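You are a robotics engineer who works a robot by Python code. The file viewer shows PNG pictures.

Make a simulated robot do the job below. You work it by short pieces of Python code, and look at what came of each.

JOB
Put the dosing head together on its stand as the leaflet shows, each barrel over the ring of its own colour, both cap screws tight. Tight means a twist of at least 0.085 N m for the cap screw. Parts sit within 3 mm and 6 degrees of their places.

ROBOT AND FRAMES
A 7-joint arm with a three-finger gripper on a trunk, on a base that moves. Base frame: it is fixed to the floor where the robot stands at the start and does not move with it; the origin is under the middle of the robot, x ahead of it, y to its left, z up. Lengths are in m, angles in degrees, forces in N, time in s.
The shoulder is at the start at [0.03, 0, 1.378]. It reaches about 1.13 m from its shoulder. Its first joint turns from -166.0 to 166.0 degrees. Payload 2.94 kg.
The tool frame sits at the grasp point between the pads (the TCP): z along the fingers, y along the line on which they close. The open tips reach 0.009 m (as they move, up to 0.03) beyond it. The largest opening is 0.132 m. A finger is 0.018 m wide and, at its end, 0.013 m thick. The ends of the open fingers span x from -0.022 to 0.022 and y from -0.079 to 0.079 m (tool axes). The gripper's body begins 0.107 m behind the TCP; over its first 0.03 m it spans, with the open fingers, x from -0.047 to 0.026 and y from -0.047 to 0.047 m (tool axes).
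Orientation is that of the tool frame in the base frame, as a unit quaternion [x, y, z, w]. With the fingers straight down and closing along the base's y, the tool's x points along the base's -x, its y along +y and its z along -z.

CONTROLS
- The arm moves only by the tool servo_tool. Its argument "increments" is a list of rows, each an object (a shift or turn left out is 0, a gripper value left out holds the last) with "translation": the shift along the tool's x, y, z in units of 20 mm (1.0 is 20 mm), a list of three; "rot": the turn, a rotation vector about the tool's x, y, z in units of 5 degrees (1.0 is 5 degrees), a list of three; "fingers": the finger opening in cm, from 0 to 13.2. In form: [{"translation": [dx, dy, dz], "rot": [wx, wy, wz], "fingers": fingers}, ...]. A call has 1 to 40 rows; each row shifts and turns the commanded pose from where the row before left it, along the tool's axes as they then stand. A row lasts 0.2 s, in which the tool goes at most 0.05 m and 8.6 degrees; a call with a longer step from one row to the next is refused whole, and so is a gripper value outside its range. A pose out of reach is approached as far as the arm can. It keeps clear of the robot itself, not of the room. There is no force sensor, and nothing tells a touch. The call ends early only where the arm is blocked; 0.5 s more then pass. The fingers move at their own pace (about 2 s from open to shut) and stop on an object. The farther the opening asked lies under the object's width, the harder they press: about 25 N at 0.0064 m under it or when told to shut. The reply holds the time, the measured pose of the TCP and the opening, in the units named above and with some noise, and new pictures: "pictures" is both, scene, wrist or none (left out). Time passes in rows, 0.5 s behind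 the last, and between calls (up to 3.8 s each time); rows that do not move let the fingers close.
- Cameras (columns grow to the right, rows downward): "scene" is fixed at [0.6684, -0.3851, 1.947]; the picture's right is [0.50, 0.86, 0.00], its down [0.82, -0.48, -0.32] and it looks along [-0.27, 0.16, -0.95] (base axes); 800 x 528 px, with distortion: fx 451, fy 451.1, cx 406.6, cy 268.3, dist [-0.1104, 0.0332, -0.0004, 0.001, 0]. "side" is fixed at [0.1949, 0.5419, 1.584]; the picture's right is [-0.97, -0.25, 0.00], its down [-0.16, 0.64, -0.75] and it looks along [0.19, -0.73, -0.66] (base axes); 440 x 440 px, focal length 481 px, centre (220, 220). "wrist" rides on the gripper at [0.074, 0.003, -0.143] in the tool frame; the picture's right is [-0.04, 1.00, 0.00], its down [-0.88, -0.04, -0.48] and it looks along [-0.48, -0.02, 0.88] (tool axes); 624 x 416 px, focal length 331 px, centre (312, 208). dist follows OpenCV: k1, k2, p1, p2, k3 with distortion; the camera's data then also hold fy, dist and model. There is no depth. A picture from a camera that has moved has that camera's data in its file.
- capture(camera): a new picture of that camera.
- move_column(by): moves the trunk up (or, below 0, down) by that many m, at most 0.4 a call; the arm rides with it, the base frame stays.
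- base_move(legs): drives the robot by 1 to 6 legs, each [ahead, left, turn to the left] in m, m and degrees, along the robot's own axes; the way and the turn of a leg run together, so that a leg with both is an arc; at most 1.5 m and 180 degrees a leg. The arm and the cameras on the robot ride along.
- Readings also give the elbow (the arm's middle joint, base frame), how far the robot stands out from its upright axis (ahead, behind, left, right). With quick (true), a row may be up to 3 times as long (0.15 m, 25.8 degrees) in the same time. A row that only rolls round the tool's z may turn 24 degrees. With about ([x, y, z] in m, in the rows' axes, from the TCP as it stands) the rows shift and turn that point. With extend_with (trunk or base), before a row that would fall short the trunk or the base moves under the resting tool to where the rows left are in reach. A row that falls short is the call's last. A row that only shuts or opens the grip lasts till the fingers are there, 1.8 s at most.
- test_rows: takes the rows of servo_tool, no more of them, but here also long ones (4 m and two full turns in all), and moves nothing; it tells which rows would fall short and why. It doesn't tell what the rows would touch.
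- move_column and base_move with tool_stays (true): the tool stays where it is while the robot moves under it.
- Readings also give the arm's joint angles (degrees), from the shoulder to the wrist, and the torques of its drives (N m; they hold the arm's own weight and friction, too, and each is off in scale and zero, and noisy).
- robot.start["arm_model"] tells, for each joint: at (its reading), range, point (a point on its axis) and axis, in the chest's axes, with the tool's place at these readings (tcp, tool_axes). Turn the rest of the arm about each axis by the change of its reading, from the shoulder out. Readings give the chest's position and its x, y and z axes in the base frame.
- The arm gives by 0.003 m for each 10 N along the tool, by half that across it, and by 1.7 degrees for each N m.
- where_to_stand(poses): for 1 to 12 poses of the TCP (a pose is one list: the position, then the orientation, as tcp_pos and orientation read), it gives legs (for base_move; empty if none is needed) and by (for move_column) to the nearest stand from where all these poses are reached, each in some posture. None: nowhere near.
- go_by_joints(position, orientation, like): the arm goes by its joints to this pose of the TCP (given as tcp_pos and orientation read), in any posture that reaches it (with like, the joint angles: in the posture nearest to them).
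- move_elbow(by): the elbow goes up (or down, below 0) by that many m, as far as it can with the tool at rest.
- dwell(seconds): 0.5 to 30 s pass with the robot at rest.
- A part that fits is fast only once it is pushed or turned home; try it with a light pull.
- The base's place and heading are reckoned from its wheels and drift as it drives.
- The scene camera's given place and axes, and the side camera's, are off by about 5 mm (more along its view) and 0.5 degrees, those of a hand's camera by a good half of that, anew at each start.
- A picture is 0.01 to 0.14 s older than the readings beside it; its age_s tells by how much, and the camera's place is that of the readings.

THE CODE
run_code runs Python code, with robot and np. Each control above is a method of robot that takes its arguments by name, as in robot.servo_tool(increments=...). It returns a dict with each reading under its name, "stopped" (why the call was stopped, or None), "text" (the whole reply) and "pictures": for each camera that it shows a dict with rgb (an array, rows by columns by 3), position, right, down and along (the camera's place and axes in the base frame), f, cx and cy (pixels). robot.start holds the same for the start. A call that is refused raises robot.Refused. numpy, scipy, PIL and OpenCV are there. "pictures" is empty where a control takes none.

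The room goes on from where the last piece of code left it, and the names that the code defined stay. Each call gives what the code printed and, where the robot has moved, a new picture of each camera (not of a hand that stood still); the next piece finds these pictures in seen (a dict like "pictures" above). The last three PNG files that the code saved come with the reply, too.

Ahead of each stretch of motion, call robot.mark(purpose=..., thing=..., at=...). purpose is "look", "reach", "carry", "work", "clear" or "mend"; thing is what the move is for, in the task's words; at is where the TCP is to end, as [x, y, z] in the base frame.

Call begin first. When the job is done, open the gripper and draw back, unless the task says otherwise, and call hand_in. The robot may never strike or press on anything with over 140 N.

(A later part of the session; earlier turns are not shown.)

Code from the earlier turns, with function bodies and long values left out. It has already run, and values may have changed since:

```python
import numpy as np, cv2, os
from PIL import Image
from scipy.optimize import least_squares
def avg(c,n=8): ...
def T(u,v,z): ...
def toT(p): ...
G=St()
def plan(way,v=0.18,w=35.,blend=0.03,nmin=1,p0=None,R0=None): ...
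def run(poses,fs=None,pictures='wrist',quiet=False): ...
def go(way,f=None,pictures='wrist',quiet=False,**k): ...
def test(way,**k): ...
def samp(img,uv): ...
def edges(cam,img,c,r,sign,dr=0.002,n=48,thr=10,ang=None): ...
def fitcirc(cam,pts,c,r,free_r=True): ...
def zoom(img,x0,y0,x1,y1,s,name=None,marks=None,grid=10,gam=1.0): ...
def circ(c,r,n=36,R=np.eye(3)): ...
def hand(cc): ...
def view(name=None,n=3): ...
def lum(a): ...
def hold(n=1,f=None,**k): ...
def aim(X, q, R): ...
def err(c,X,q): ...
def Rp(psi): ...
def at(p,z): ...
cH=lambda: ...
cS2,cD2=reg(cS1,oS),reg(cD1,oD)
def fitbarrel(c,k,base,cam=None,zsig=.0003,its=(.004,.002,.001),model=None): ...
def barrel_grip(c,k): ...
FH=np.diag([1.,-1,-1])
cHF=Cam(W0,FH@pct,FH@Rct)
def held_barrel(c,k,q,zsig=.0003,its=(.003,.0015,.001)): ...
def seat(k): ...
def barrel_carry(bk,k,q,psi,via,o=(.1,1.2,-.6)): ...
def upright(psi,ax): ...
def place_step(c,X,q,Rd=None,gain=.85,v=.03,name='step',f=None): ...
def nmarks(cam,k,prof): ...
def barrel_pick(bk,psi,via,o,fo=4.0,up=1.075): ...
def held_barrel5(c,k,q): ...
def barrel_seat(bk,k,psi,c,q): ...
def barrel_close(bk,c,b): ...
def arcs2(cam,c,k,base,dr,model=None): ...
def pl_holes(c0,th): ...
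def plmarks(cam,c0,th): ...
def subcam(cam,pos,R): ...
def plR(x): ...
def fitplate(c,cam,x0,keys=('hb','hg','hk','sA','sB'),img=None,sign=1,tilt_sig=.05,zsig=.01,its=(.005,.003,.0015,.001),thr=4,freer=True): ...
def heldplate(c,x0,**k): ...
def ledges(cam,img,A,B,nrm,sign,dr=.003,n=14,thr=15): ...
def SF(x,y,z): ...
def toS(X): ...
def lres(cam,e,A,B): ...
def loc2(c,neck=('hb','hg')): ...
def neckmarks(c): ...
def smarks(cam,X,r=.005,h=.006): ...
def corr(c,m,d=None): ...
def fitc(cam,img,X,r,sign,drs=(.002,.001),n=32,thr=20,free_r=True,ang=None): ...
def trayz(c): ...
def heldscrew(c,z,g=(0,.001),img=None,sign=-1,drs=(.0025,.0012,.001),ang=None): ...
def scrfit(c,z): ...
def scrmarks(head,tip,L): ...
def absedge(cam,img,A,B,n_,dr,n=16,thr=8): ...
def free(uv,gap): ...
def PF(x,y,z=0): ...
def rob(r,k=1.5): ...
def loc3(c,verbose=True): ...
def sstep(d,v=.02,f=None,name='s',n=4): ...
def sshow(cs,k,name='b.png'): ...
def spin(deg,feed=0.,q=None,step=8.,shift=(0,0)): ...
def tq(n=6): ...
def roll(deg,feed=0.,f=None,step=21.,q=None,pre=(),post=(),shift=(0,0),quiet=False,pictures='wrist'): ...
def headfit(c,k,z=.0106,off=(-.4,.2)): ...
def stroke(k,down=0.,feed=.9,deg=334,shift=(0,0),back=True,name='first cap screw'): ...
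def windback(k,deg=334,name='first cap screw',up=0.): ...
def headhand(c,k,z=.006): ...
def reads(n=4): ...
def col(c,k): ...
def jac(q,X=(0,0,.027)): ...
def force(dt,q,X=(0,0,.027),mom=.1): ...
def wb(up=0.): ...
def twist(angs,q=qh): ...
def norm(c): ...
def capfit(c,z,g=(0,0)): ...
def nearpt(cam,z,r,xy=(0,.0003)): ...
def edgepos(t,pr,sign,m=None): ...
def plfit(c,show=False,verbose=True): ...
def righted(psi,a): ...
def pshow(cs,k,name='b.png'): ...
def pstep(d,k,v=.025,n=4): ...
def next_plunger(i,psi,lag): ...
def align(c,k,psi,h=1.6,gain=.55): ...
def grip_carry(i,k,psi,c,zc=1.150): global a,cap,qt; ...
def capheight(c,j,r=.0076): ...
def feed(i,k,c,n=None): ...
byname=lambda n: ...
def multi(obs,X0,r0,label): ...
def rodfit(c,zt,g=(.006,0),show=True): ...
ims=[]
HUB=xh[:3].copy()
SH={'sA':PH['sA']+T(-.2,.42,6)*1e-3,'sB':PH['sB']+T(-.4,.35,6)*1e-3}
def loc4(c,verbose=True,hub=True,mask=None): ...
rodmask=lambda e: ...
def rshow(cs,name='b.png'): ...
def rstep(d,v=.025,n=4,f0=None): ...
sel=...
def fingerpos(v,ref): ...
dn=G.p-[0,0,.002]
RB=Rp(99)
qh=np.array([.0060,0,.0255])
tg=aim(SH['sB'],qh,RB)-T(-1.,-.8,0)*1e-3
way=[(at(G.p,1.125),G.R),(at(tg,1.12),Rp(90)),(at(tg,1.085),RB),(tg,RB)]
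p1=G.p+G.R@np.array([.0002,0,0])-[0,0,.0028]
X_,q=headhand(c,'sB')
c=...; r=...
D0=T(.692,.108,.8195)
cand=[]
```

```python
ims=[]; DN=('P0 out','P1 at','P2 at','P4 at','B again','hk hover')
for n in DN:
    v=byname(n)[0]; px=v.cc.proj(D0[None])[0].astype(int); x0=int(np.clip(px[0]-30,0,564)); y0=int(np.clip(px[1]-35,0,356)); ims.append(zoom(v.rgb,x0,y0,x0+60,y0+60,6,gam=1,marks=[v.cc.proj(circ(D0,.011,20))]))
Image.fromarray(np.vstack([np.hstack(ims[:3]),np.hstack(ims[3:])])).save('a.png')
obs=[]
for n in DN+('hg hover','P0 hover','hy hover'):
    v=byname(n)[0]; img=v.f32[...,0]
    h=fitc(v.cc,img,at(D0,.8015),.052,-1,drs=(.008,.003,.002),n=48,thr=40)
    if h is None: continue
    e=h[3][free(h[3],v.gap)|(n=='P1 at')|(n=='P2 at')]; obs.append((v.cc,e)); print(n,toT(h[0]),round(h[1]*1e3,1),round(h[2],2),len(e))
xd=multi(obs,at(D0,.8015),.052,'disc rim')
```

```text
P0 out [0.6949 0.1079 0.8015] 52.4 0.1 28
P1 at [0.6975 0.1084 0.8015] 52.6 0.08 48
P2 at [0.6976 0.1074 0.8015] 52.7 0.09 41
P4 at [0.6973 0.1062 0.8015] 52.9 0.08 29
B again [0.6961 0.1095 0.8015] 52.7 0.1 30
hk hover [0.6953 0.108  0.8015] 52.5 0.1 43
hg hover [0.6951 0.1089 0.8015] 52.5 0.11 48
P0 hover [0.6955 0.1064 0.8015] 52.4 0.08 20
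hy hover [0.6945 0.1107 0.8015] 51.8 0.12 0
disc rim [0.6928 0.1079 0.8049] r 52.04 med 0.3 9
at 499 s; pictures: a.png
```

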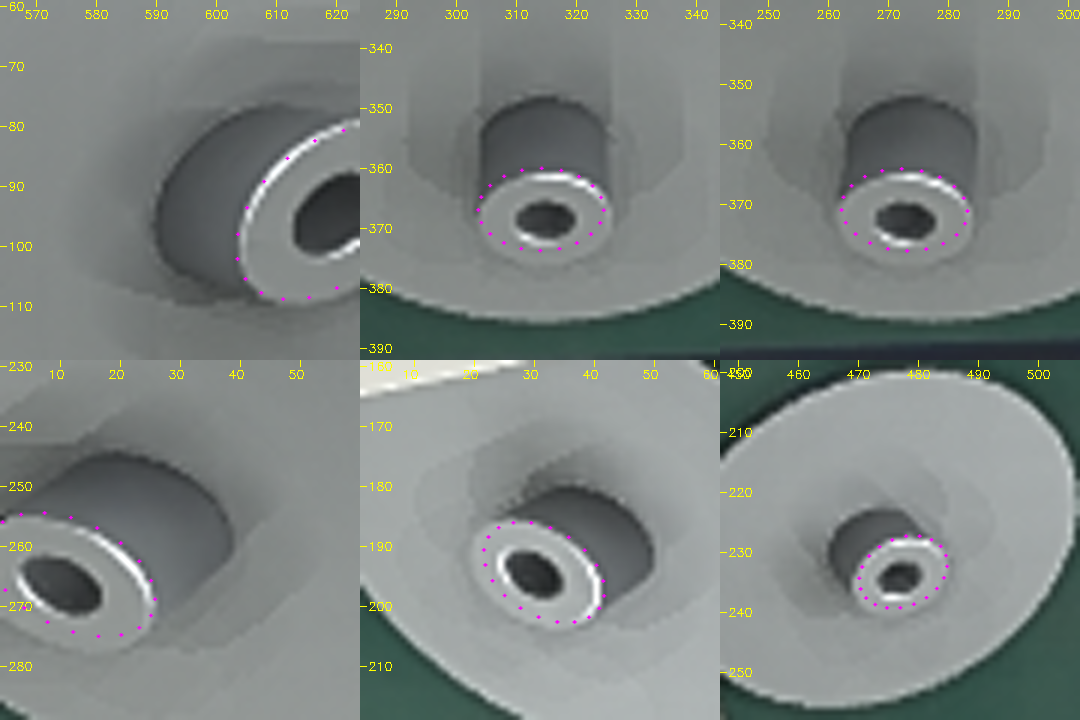

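```python
DISC=T(.6945,.108,.8197); qd=np.array([0,.0003,.017]); RD=Rp(0)
tg=aim(DISC,qd,RD)-T(-1.,-.8,0)*1e-3; hov=tg+[0,0,.022]
robot.mark(purpose='clear',thing='first cap screw',at=[float(x) for x in at(G.p,1.085)])
hold(1,1.7,quiet=True,pictures='none')
way=[(at(G.p,1.09),G.R),(T(.50,.095,1.07),Rp(30)),(at(hov,.97),RD),(hov,RD)]
test(way)
P=plan(way,v=.16,w=40,blend=.03); fs=[None]*len(P); fs[next(i for i,(p_,R_) in enumerate(P) if p_[2]>1.075)]=3.6
robot.mark(purpose='reach',thing='disc',at=[float(x) for x in tg])
r=run(P,fs)
c=view('disc hover',5); p,R=hand(c.cc)
def discfit(c,zt,g=(0,0),show=True):
    img=c.f32[...,0]
    h=fitc(cHF,lum(c.f32),FH@np.array([g[0],g[1],zt]),.0056,1,drs=(.004,.0015,.001),thr=12); A=FH@h[0]
    e=edges(cHF,img,FH@np.array([A[0],A[1],zt+.0175]),.052,-1,.004,n=96,thr=25); e=e[free(e,c.gap)]
    X,rr,md=fitcirc(cHF,e,FH@np.array([A[0],A[1],zt+.0175]),.052); B=FH@X
    print('bore',np.round(A*1e3,2),round(h[1]*1e3,2),round(h[2],2),len(h[3]),'rim',np.round(B*1e3,2),round(rr*1e3,2),round(md,2),len(e))
    if show: zoom(c.rgb,210,60,420,270,4,name='b.png',marks=[h[3],(e,(255,0,0))])
    return A,B,rr
A,B,rr=discfit(c,p[2]-.8197)
```

```text
every row is in reach
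t=504.9 stop=None hand=[0.6939 0.1064 0.8596] hand-cmd=[-1.6 -2.1  0.9] rot=[-0.06  0.15  0.09] tiltz=[-0.15 -0.06] read-hand=[-2.   1.2  1.3] gap=0.0354 q=[-5.8, 43.5, 27.6, 64.9, 0.0, 43.7, 20.5] tau=[0.73, -33.05, -22.67, -10.79, 0.21, -0.07, -0.07]
bore [-0.88  1.15 39.88] 5.37 0.1 32 rim [-1.41  1.08 57.38] 52.23 0.09 51
at 505 s; pictures: scene, wrist, side, b.png
```

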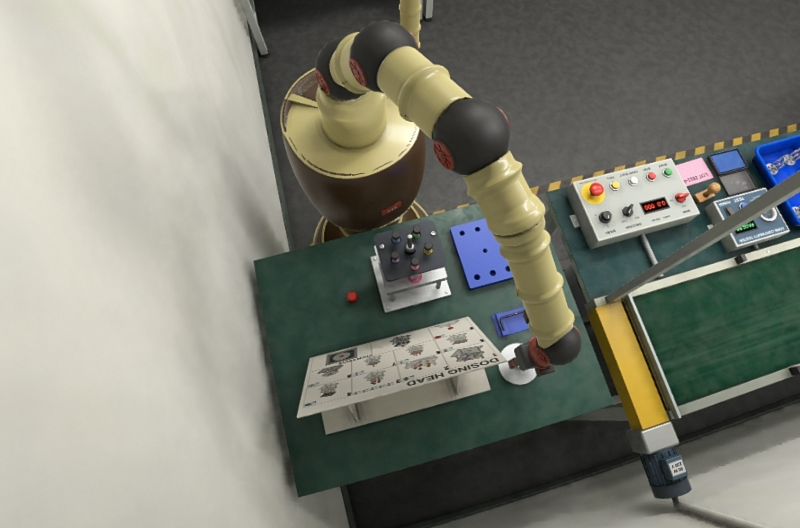

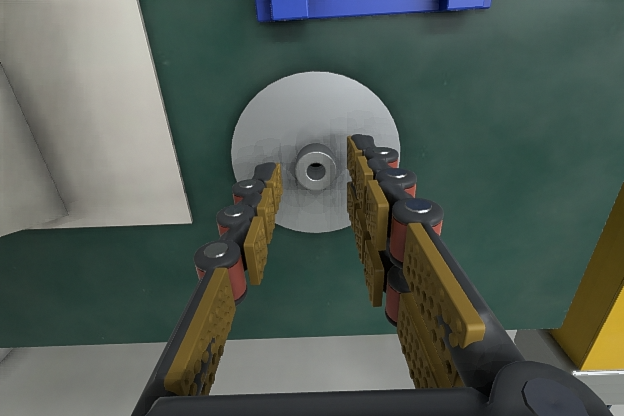

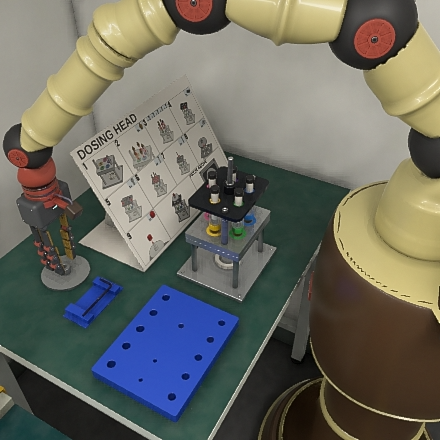

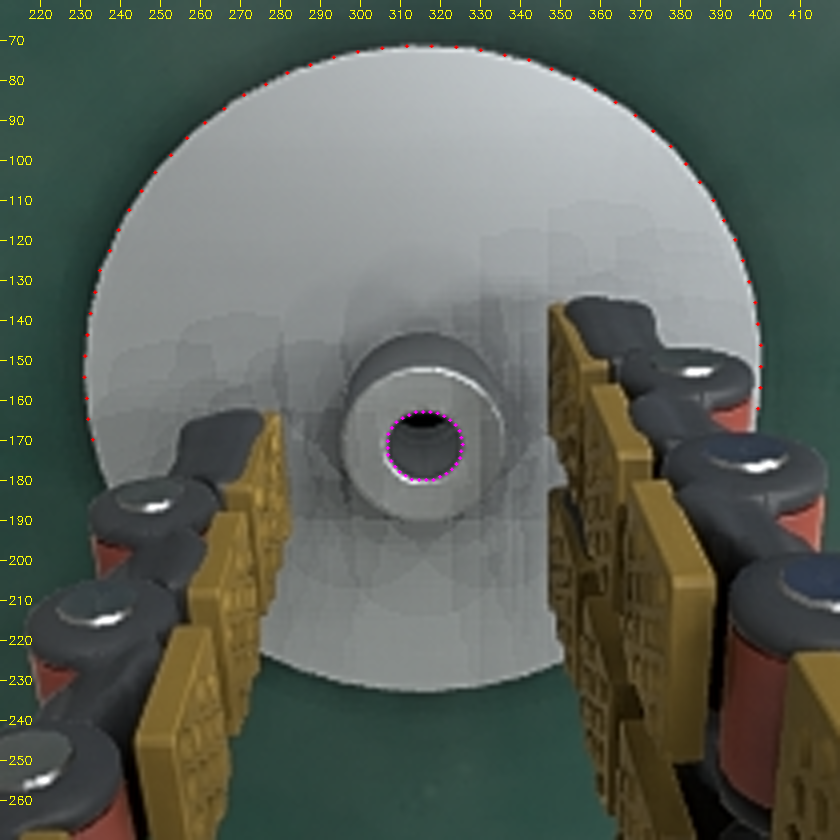

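```python
tg=G.p+G.R@np.array([-.0007,.0006,0])-[0,0,.0222]
P=plan([(tg,None)],v=.05); r=run(P+[P[-1]]*3,[None]*len(P)+[0.,0.,0.])
c=view('disc grip',5); p,R=hand(c.cc); A,B,rr=discfit(c,p[2]-.8197)
```

```text
t=507.2 stop=None hand=[0.6944 0.1099 0.8373] hand-cmd=[-1.8  0.8  0.8] rot=[-0.16  0.12  0.21] tiltz=[-0.12 -0.16] read-hand=[-0.6 -0.1 -0.3] gap=0.0232 q=[-6.0, 46.0, 27.7, 63.4, -0.1, 42.7, 20.8] tau=[-0.43, -33.47, -22.58, -11.18, -0.06, 0.18, 0.11]
bore [ 0.9   0.27 17.62] 5.43 0.14 32 rim [ 0.23  0.32 35.12] 52.4 0.1 56
at 507 s; pictures: scene, wrist, side, b.png
```

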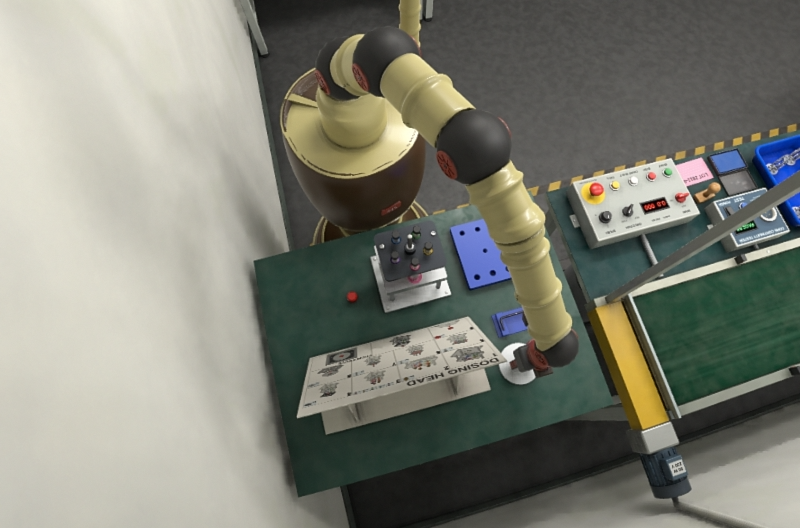

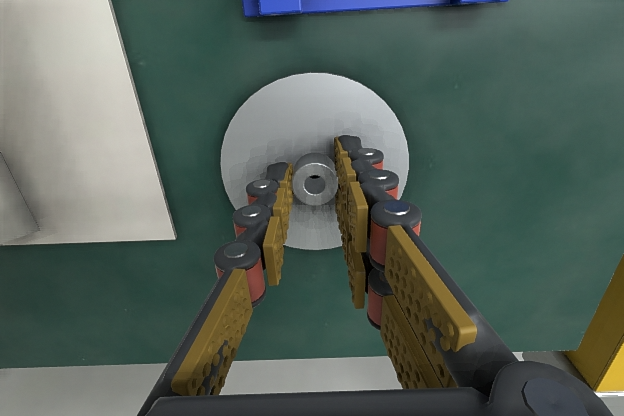

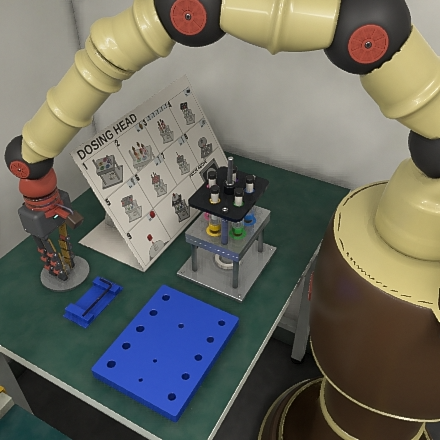

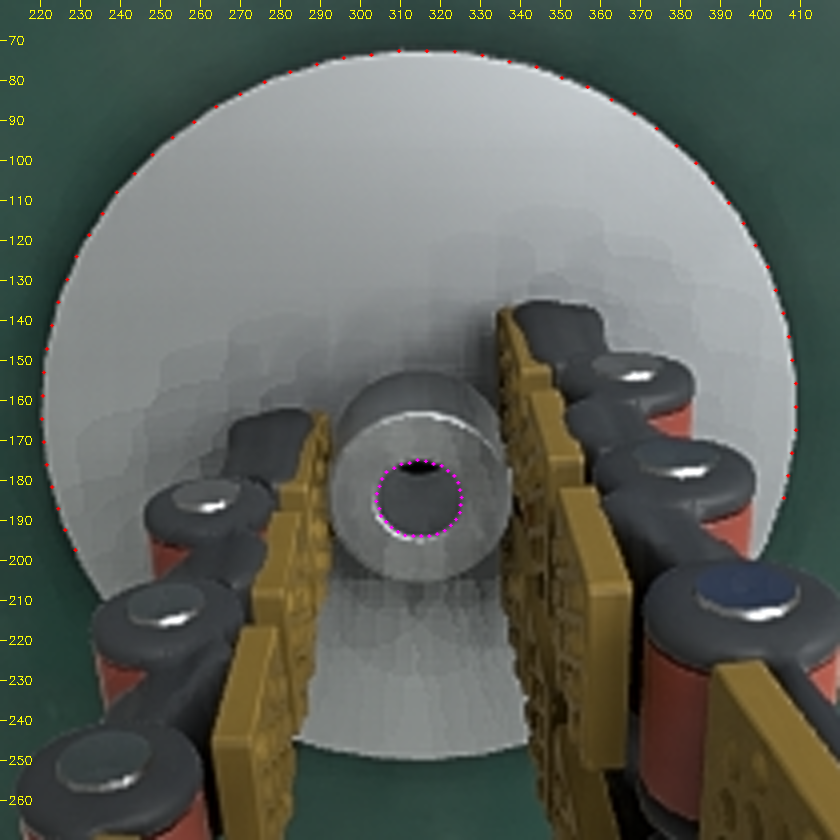

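```python
obs=[]
for v in byname('B again')+byname('B tighten'):
    hubpx=v.cc.proj(HUB[None])[0]
    loc4(v,False,hub=True)
    h=fitc(v.cc,lum(v.f32),at(HUB,1.0795),.0042,-1,drs=(.002,.001,.0006),thr=10)
    if h is not None: obs.append((v.cc,h[3])); print(v.name,np.round(toT(h[0]-HUB)*1e3,2),round(h[1]*1e3,2),round(h[2],2),len(h[3]))
s=avg('side',12); zoom(s['rgb'],205,150,255,200,16,name='a.png',gam=.7,marks=[cD2.proj(circ(at(HUB,1.0795),.005,12)),(cD2.proj(circ(HUB+[0,0,.0038],.008,12)),(0,255,0))])
RODT=at(HUB,1.0795); qdb=np.array([.0007,.0003,.0395]); RD=Rp(0)
tg=aim(RODT+[0,0,.007],qdb,RD)-T(-1.,-.6,0)*1e-3
way=[(G.p+[0,0,.03],G.R),(T(.66,.12,.97),RD),(T(.49,.09,1.145),RD),(at(tg,1.145),RD),(tg,RD)]
test(way)
robot.mark(purpose='carry',thing='disc',at=[float(x) for x in tg-[0,0,.056]])
r=go(way,v=.15,blend=.035)
c=view('disc over',6); A,B,rr=discfit(c,.0176,show=False)
discmask=lambda e:(np.hypot((e[:,0]-314.7)/98,(e[:,1]-161)/92)<1)
p,R=loc4(c,hub=False,mask=discmask); err(c,RODT,qdb)
zoom(c.rgb,130,0,500,300,3,name='b.png',gam=.7,marks=[np.vstack(c.E)])
```

```text
B again [-0.49 -1.12 60.44] 4.72 0.66 32
B again [-0.62 -0.86 60.44] 4.94 0.18 32
B tighten [-0.56 -0.93 60.44] 4.87 0.43 32
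B tighten [-0.9  -0.76 60.44] 4.89 0.31 32
B tighten [-0.94 -0.68 60.44] 4.95 0.18 32
every row is in reach
t=512.2 stop=None hand=[ 0.3986 -0.098   1.1284] hand-cmd=[-0.7 -1.9  2.4] rot=[-0.22  0.12  0.2 ] tiltz=[-0.12 -0.22] read-hand=[-2.9  0.4 -0.2] gap=0.0232 q=[7.9, -18.2, 30.4, 117.4, -0.1, 50.3, 6.9] tau=[0.08, -10.27, -16.29, -12.77, 0.18, 0.02, 0.0]
bore [ 0.87  0.34 17.6 ] 5.39 0.2 32 rim [ 0.31  0.33 35.1 ] 52.37 0.1 54
loc4 {'F': 24, 'Bk': 0, 'L': 4, 'R': 0} {'sB': 20} d [-1.04  0.54 -0.15] [ 0.06  0.05 -0.09] med 0.43 hand [ 0.3974 -0.0974  1.1282] tilt [-0.18 -0.18] hand-cmd [-1.92 -1.33  2.2 ]
part-target mm [-1.04 -0.85  9.2 ]
at 512 s; pictures: scene, wrist, side, a.png, b.png
```

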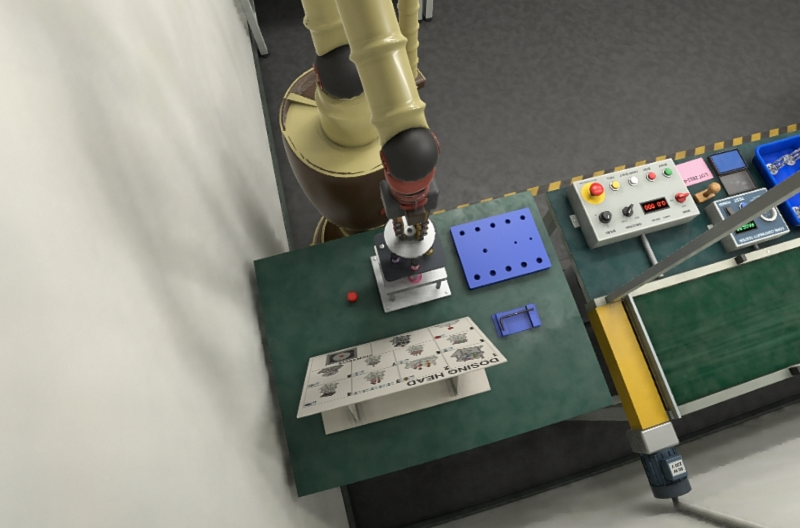

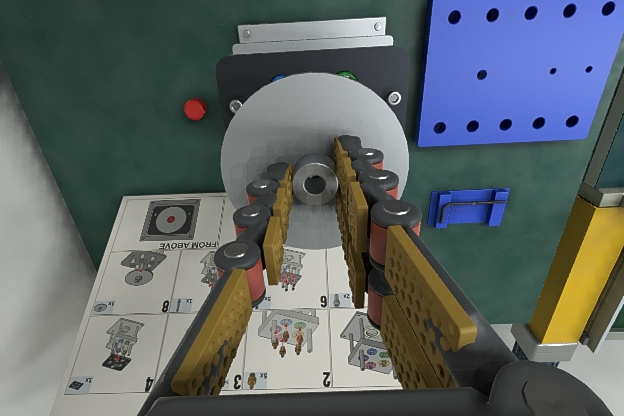

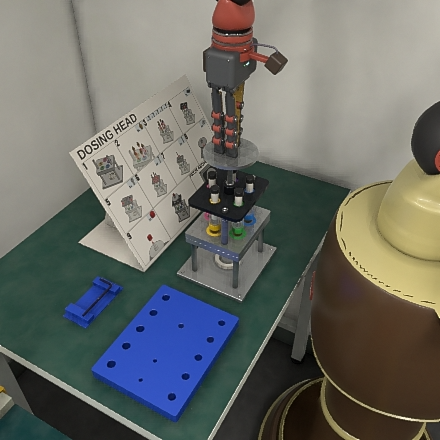

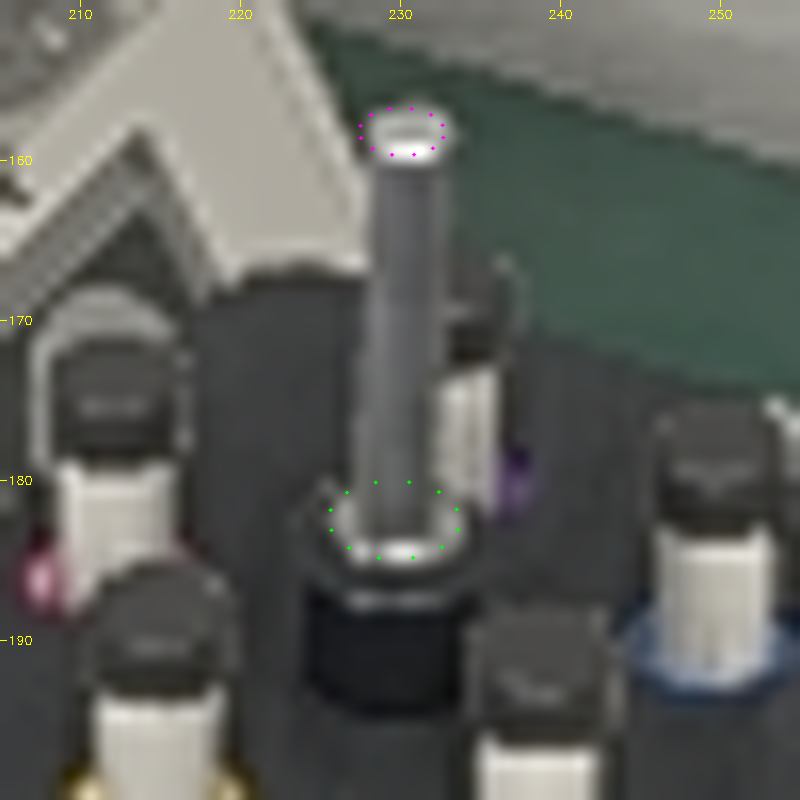

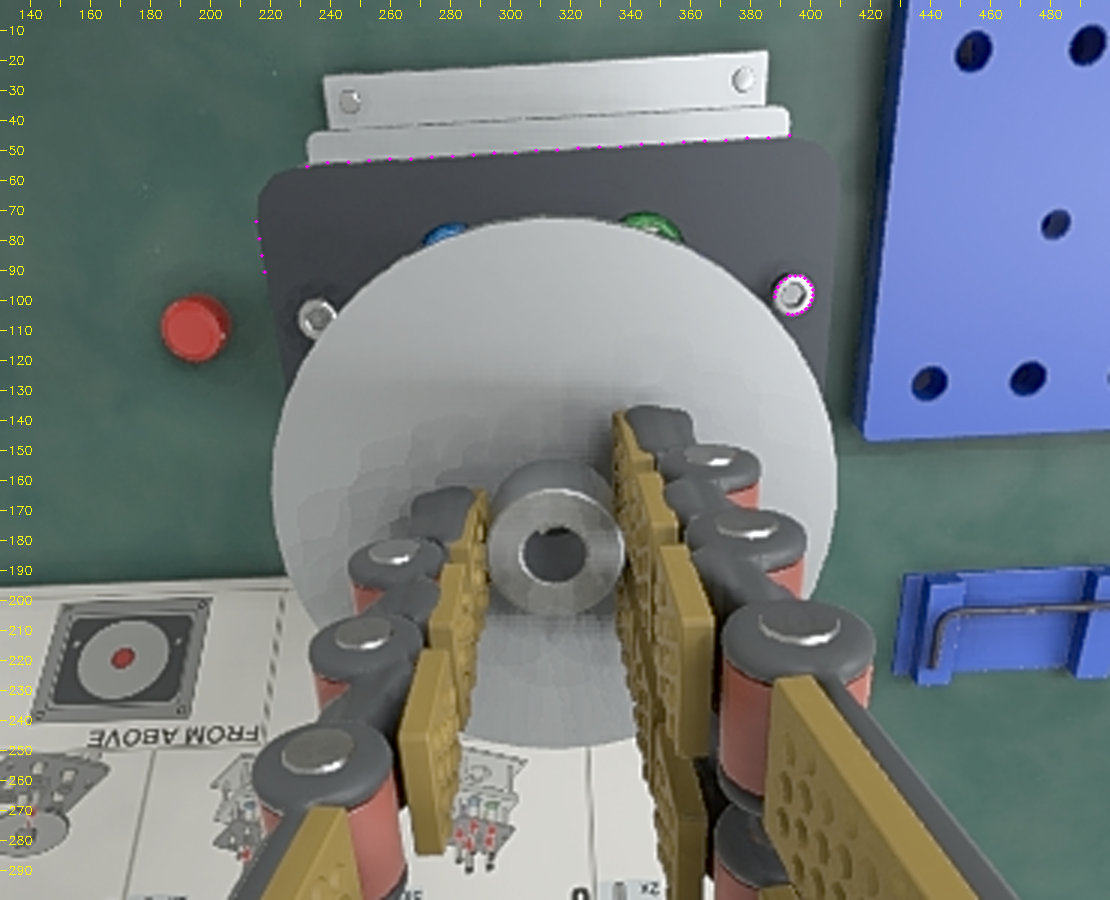

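```python
RODT=at(HUB+T(-.7,-.85,0)*1e-3,1.0795)
def dstep(d,v=.025,n=4,f0=None):
    r=go([(G.p+T(*d)*1e-3,None)],None,v=v,quiet=True); c=view('d',n); p,R=loc4(c,False,hub=False,mask=discmask); c.tau=np.array(r['joint torques'])
    c.e=toT(p+R@qdb-RODT)*1e3; c.lag=toT(p-G.p)*1e3
    print(r['time'],r['stopped'],'disc bottom-rod top',np.round(c.e,2),'hand-cmd',np.round(c.lag,2),'n',[len(e) for e in c.E],'gap',r['finger_gap'],'F',force(c.tau-f0,c.q)[:3] if f0 is not None else c.tau); return c
fd=np.array(G.last['joint torques'])
c=dstep([0,0,-7.],f0=fd)
if np.hypot(*c.e[:2])<1.2:
    c=dstep([0,0,-8.],v=.02,f0=fd); discfit(c,.0176,show=False)
zoom(c.rgb,280,140,350,215,10,name='b.png',gam=.6)
```

```text
513.1 None disc bottom-rod top [0.07 1.07 0.68] hand-cmd [-1.48 -0.24  0.68] n [24, 0, 4, 0, 13, 20] gap 0.0232 F [-0.22 -0.34  0.37]
514.4 None disc bottom-rod top [ 0.26  0.06 -7.95] hand-cmd [-1.32 -1.29  0.05] n [23, 0, 6, 0, 13, 24] gap 0.0232 F [-0.2  -0.15  0.85]
bore [ 0.94  0.35 17.6 ] 5.44 0.12 32 rim [ 0.28  0.33 35.1 ] 52.38 0.11 55
at 514 s; pictures: scene, wrist, side, b.png
```

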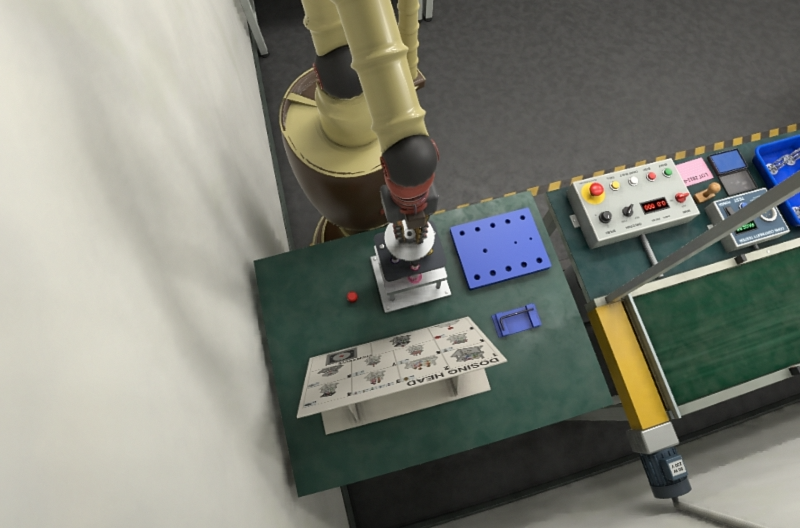

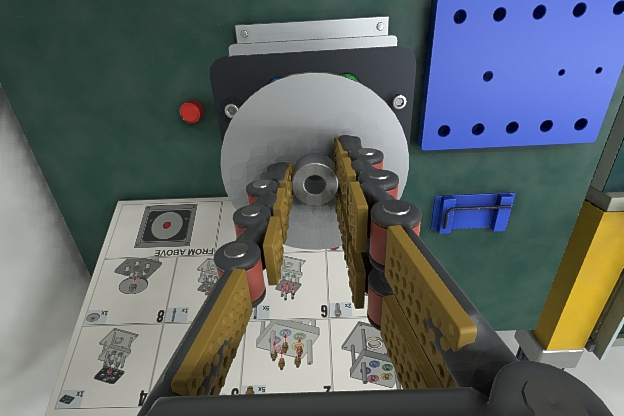

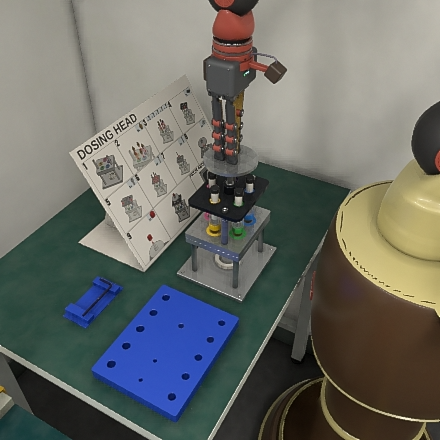

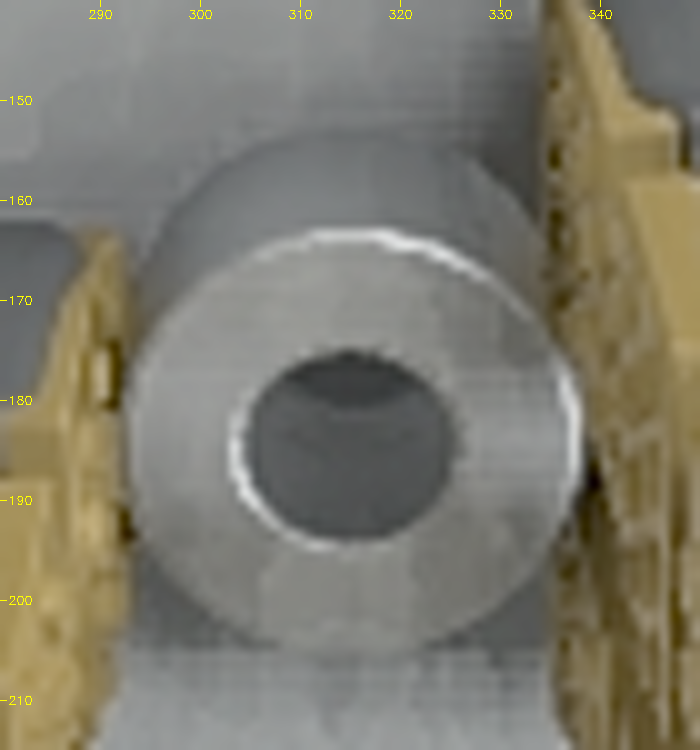

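```python
c=dstep([.3,.5,-36.],v=.045,f0=fd); fd2=c.tau
if c.lag[2]<2.5:
    c=dstep([0,0,-48.8-c.e[2]-2.2],v=.015,f0=fd2)
discfit(c,.0176,show=False)
zoom(c.rgb,280,150,350,225,10,name='b.png',gam=.6)
```

```text
516.1 None disc bottom-rod top [  1.09   1.17 -43.9 ] hand-cmd [-0.79 -0.72  0.1 ] n [24, 0, 18, 16, 22, 24] gap 0.0232 F [-0.89 -0.54  1.86]
517.1 None disc bottom-rod top [  1.04   1.46 -47.82] hand-cmd [-0.84 -0.37  3.28] n [24, 0, 18, 9, 24, 24] gap 0.0232 F [ 0.56  1.33 -9.23]
bore [-0.3   0.13 17.6 ] 6.72 0.54 20 rim [ 0.21  0.32 35.1 ] 52.44 0.12 56
at 517 s; pictures: scene, wrist, side, b.png
```

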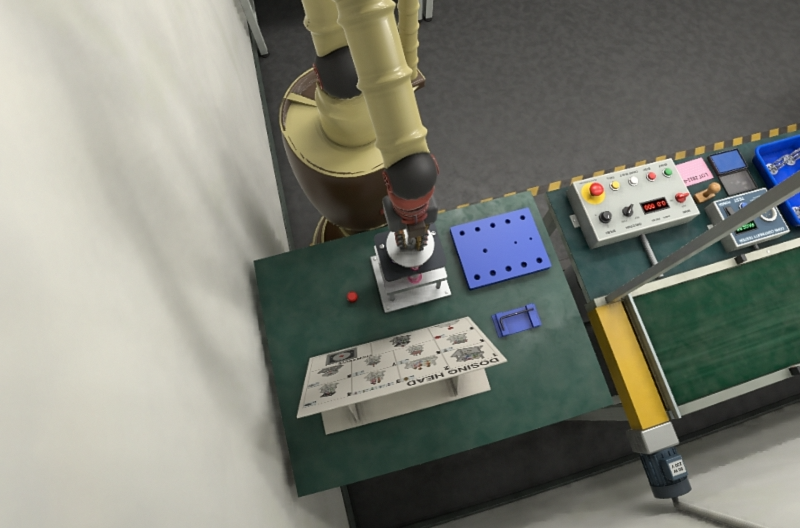

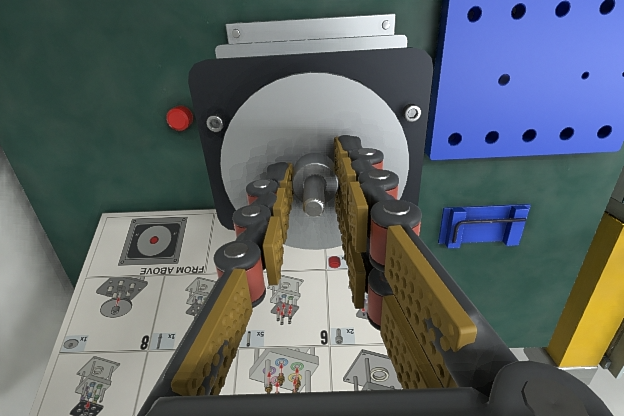

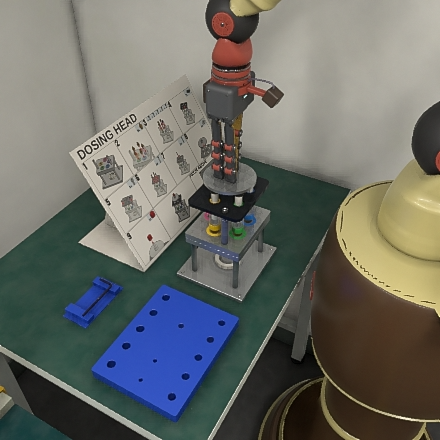

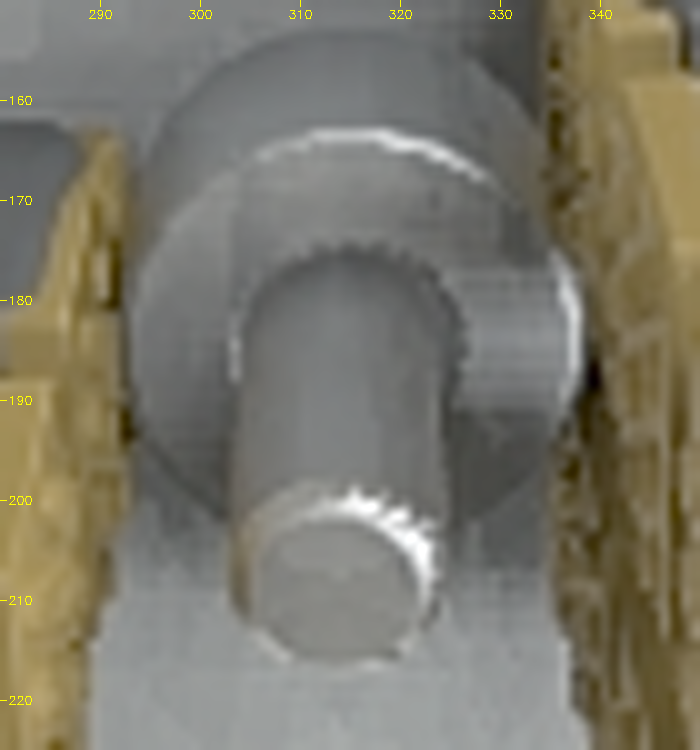

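```python
K0=T(.415,-.257,.811); obs=[]; ims=[]
for v in G.views:
    if not hasattr(v,'cc') or not hasattr(v,'gap'): continue
    px=v.cc.proj(K0[None])[0]
    if not(25<px[0]<599 and 25<px[1]<380 and free(px+np.array([[-16,0],[16,0],[0,14]]),v.gap).all()): continue
    a_=v.f32[int(px[1])-2:int(px[1])+3,int(px[0])-2:int(px[0])+3].mean((0,1))
    if a_[0]<1.8*a_[1]: continue
    red=v.f32[...,0]-v.f32[...,1]; x0,y0=int(px[0])-24,int(px[1])-24; m=red[y0:y0+48,x0:x0+48]
    if min(x0,y0)<0: continue
    from skimage import measure if False else None
```

```text
Traceback (most recent call last):
  File "code185", line 10
    from skimage import measure if False else None
                                ^^
SyntaxError: invalid syntax
at 517 s; pictures: none, as the robot has not moved
```

```python
K0=T(.415,-.257,.811); obs=[]; ims=[]
def outline(v,px,Rr=30):
    red=(v.f32[...,0]-v.f32[...,1]); out=[]
    for th in np.linspace(0,2*np.pi,36,endpoint=False):
        t=np.arange(3,Rr,.1); uv=px+np.outer(t,[np.cos(th),np.sin(th)]); pr=samp(red,uv); j=np.argmax(pr<5)
        if j<15: continue
        hi=pr[max(j-25,0)]; lo=pr[min(j+15,len(t)-1)]; j2=max(j-25,0)+np.argmax(pr[max(j-25,0):]<(hi+lo)/2); out.append(uv[j2])
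    return np.array(out)
for v in G.views:
    if not hasattr(v,'cc') or not hasattr(v,'gap'): continue
    px=v.cc.proj(K0[None])[0]
    if not(35<px[0]<589 and 35<px[1]<375 and free(px+np.array([[-18,0],[18,0],[0,16]]),v.gap).all()): continue
    a_=v.f32[int(px[1])-2:int(px[1])+3,int(px[0])-2:int(px[0])+3].mean((0,1))
    if a_[0]<1.8*a_[1]: continue
    e=outline(v,px); obs.append((v,e,np.linalg.norm(v.cc.pos-K0)))
obs.sort(key=lambda o:o[2]); print([(o[0].name,round(o[2],2)) for o in obs][:40],len(obs))
def hullres(x,v,e):
    P_=np.vstack([v.cc.proj(circ(np.array([x[0],x[1],z]),r,48)) for z,r in((.7975,x[3]),(x[2]-.0015,x[3]),(x[2],x[3]-.0015))]).astype(np.float32)
    H_=cv2.convexHull(P_*64); return np.array([cv2.pointPolygonTest(H_,(float(a*64),float(b*64)),True) for a,b in e])/64
use=obs[:6]+obs[6::6]
s=least_squares(lambda x:np.concatenate([hullres(x,v,e) for v,e,d in use]),np.r_[K0[:2],.815,.011],loss='cauchy',f_scale=.5,x_scale=1e-3,diff_step=1e-4); print(toT(s.x[:3]),s.x[3],np.median(abs(s.fun))); xk=s.x
for v,e,d in use[:4]+use[6:10]:
    px=v.cc.proj(K0[None])[0].astype(int); ims.append(zoom(v.rgb,px[0]-30,px[1]-30,px[0]+30,px[1]+30,5,grid=0,marks=[(v.cc.proj(circ(xk[:3],xk[3]-.0015,20)),(0,255,255)),(v.cc.proj(circ(at(xk[:3],.7975),xk[3],20)),(0,255,0))]))
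Image.fromarray(np.vstack([np.hstack(ims[:4]),np.hstack(ims[4:8])])).save('a.png')
```

```text
[('step', np.float64(0.32)), ('step', np.float64(0.32)), ('step', np.float64(0.32)), ('step', np.float64(0.33)), ('step', np.float64(0.33)), ('step', np.float64(0.33)), ('step', np.float64(0.33)), ('hover hp', np.float64(0.33)), ('step', np.float64(0.33)), ('step', np.float64(0.34)), ('step', np.float64(0.34)), ('pink low', np.float64(0.34)), ('pink low2', np.float64(0.34)), ('dwell', np.float64(0.34)), ('dwell', np.float64(0.34)), ('step', np.float64(0.36)), ('pink hover', np.float64(0.36)), ('step', np.float64(0.37)), ('step', np.float64(0.37)), ('step', np.float64(0.37)), ('end of stroke', np.float64(0.38)), ('hover Bp', np.float64(0.38)), ('end of stroke', np.float64(0.38)), ('tighten', np.float64(0.38)), ('end of stroke', np.float64(0.38)), ('end of stroke', np.float64(0.38)), ('end of stroke', np.float64(0.38)), ('tighten', np.float64(0.39)), ('p', np.float64(0.4)), ('plate step', np.float64(0.4)), ('plate step', np.float64(0.41)), ('plate step', np.float64(0.41)), ('step', np.float64(0.41)), ('plate step', np.float64(0.41)), ('p', np.float64(0.42)), ('p', np.float64(0.42)), ('plate over', np.float64(0.42)), ('after base', np.float64(0.44)), ('d', np.float64(0.44)), ('d', np.float64(0.44))] 59
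[ 0.4145 -0.2579  0.8152] 0.013026065126827711 0.20485709556778997
at 517 s; pictures: a.png
```

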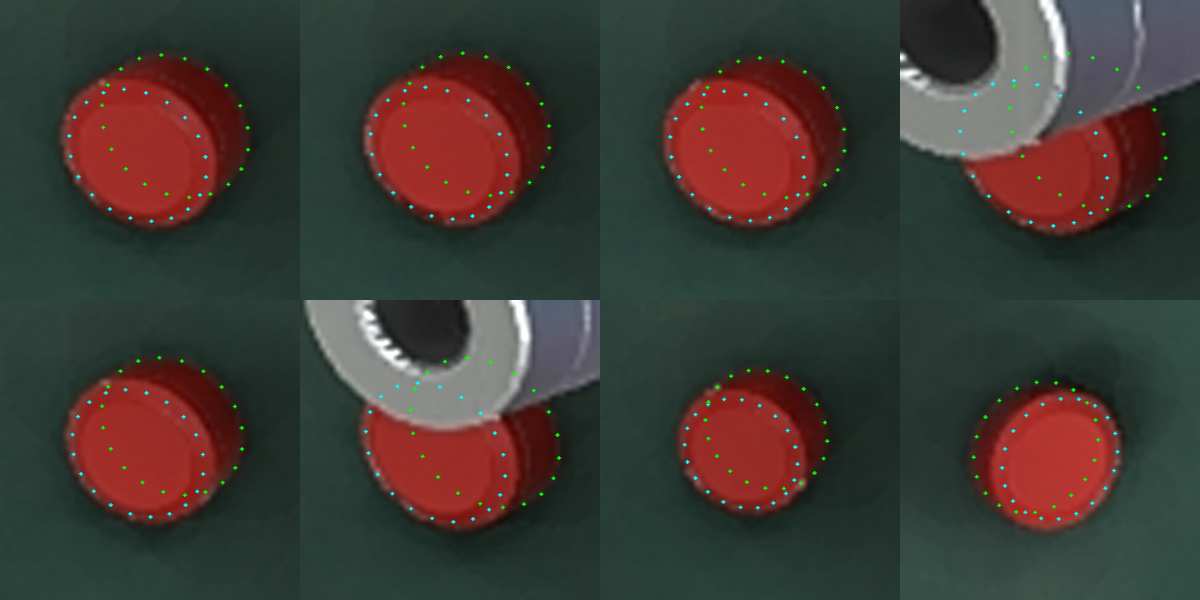

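```python
h=fitc(c.cc,lum(c.f32),RODT,.0046,-1,drs=(.002,.001,.0008),thr=8); print('rod top',np.round(toT(h[0]-HUB)*1e3,2),h[1],h[2],len(h[3]))
KN=at(xk[:3],.7975); qk=np.array([0,.0003,.034]); RK=Rp(0)
tg=aim(KN,qk,RK)-T(-1.,-.8,0)*1e-3; hov=tg+[0,0,.024]
up=G.p+[0,0,.0027]
robot.mark(purpose='clear',thing='disc',at=[float(x) for x in at(G.p,1.125)])
run([(up,G.R),(up,G.R)],[None,3.7],quiet=True,pictures='none')
way=[(at(G.p,1.135),G.R),(at(tg,1.12),RK),(hov,RK)]
test(way)
robot.mark(purpose='reach',thing='red knob',at=[float(x) for x in tg])
r=go(way,v=.15,blend=.025)
c=view('knob hover',5); p,R=hand(c.cc)
def knobfit(c,zb,show=True,x0=(0,0)):
    """outline of the knob in the hand frame; zb: depth of its bottom"""
    cam=cH(); px=cam.proj(np.array([[x0[0],x0[1],zb-.011]]))[0]; e=outline(c,px,40)
    if c.gap<.03: e=e[np.abs(e[:,0]-px[0])<19]
    def f(x):
        P_=np.vstack([cam.proj(circ(np.array([x[0],x[1],z]),r,64)) for z,r in((zb,x[2]),(zb-KH+.003,x[2]),(zb-KH,x[2]-.003))]).astype(np.float32)
        H_=cv2.convexHull(P_*64); return np.array([cv2.pointPolygonTest(H_,(float(a*64),float(b*64)),True) for a,b in e])/64
    s=least_squares(lambda x:f((x-10)*1e-3),[10+x0[0]*1e3,10+x0[1]*1e3,23.],loss='cauchy',f_scale=.4,diff_step=1e-3); x=(s.x-10)*1e-3
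    print('knob in hand',np.round(x*1e3,2),'med',round(np.median(abs(s.fun)),2),len(e))
    if show: zoom(c.rgb,275,130,355,215,9,name='b.png',marks=[e,(cam.proj(circ(np.array([x[0],x[1],zb]),x[2],24)),(0,255,0)),(cam.proj(circ(np.array([x[0],x[1],zb-KH]),x[2]-.003,24)),(0,255,255))])
    return np.array([x[0],x[1],zb])
KH=.019; X=knobfit(c,p[2]-.7975)
```

```text
rod top [ 0.08 -0.04 60.44] 0.004443697138343994 0.49310515491227974 25
every row is in reach
t=522.9 stop=None hand=[ 0.4167 -0.2596  0.8545] hand-cmd=[ 1.2 -2.2 -1. ] rot=[-0.17  0.23  0.17] tiltz=[-0.23 -0.17] read-hand=[-0.6  1.9  0.9] gap=0.0366 q=[31.9, 8.4, 49.4, 106.7, -0.5, 15.4, -16.7] tau=[0.39, -18.8, -16.14, -5.45, 0.06, -0.07, -0.01]
knob in hand [ 1.4   1.41 13.05] med 0.11 36
at 523 s; pictures: scene, wrist, side, b.png
```

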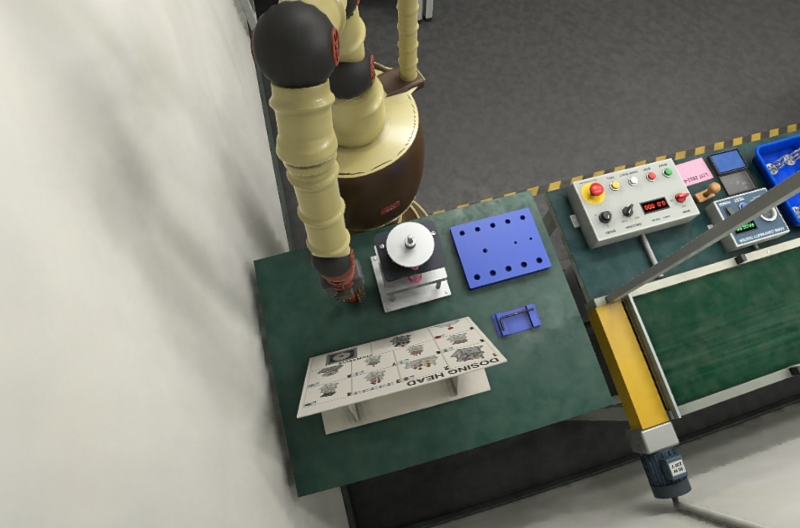

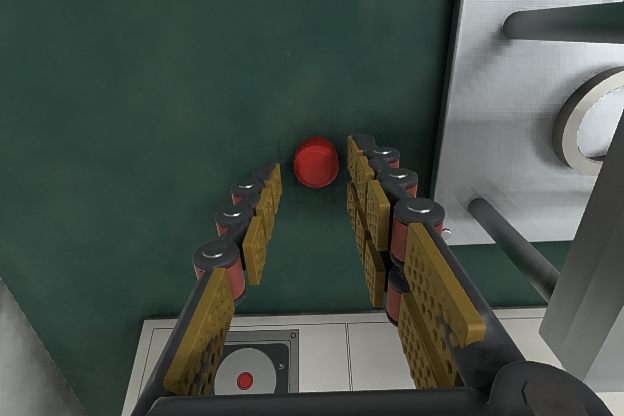

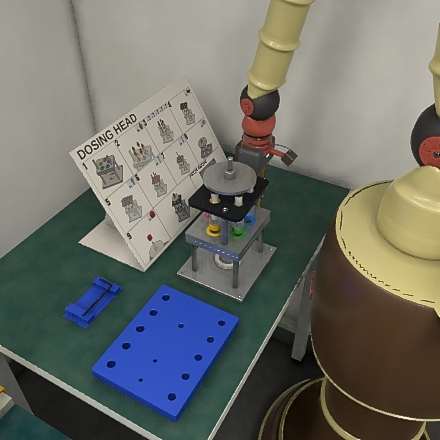

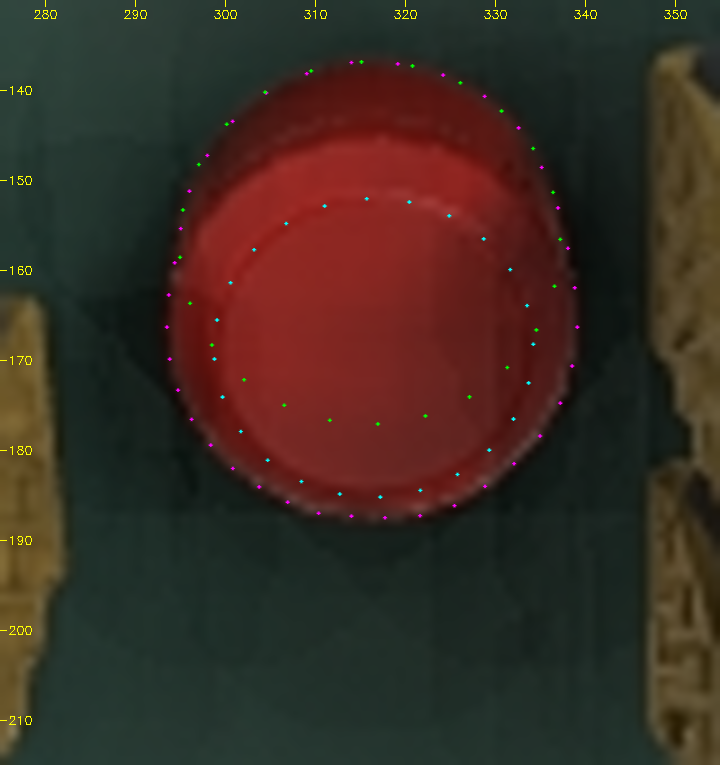

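```python
tg=G.p+G.R@np.array([.0008,.0006,0])-[0,0,.0233]
P=plan([(tg,None)],v=.05); r=run(P+[P[-1]]*3,[None]*len(P)+[0.,0.,0.])
c=view('knob grip',5); p,R=hand(c.cc); zb=.5*(p[2]-.7975)+.5*(G.p[2]-.7975); qk=knobfit(c,zb)
if .023<r['finger_gap']<.027:
    RODT=at(HUB+T(-.2,-.3,0)*1e-3,1.0795)
    tg=aim(RODT+[0,0,.022],qk,RK)-T(-1.,-.9,0)*1e-3
    way=[(at(G.p,1.15),G.R),(at(tg,1.152),RK),(tg,RK)]
    robot.mark(purpose='carry',thing='red knob',at=[float(x) for x in tg-[0,0,.035]])
    r=go(way,v=.15,blend=.03)
    c=view('knob over',6); qk=knobfit(c,zb,show=False)
    def dmask(c):
        Hh=cv2.convexHull(np.vstack([c.cc.proj(circ(at(HUB,z),.054,48)) for z in(1.031,1.036)]).astype(np.float32))
        return lambda e:np.array([cv2.pointPolygonTest(Hh,(float(a),float(b)),False)>0 for a,b in e])
    p,R=loc4(c,hub=False,mask=dmask(c)); err(c,RODT,qk)
    zoom(c.rgb,280,120,350,215,8,name='b.png',gam=.8,marks=[(c.cc.proj(circ(RODT,.005,16)),(0,255,0)),(cH().proj(circ(qk,.013,24)),(0,255,255)),c.cc.proj(circ(at(HUB,1.0532),.012,24))])
```

```text
t=525.3 stop=None hand=[ 0.4141 -0.2591  0.8331] hand-cmd=[-0.6 -2.3  0.9] rot=[-0.18  0.37  0.2 ] tiltz=[-0.37 -0.18] read-hand=[-0.   0.3 -1.5] gap=0.0248 q=[32.0, 10.9, 50.8, 105.1, -0.5, 13.2, -16.8] tau=[0.44, -19.2, -16.37, -5.14, 0.01, 0.05, -0.04]
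knob in hand [-0.59  0.14 13.1 ] med 0.08 18
t=530.0 stop=None hand=[ 0.3959 -0.0957  1.135 ] hand-cmd=[-1.9  0.2 -1.7] rot=[-0.18  0.25  0.11] tiltz=[-0.25 -0.18] read-hand=[ 0.4 -0.6  0. ] gap=0.0248 q=[7.6, -18.2, 29.1, 117.7, -0.1, 51.5, 7.2] tau=[-0.58, -10.02, -15.9, -12.45, -0.03, -0.06, -0.03]
knob in hand [-0.34  0.01 12.93] med 0.15 18
loc4 {'F': 24, 'Bk': 0, 'L': 21, 'R': 7} {'sA': 24, 'sB': 24} d [-0.11 -0.04  0.03] [0.02 0.03 0.01] med 0.35 hand [ 0.3957 -0.0957  1.135 ] tilt [-0.28 -0.17] hand-cmd [-2.13  0.25 -1.7 ]
part-target mm [-1.55  0.92 20.3 ]
at 530 s; pictures: scene, wrist, side, b.png
```

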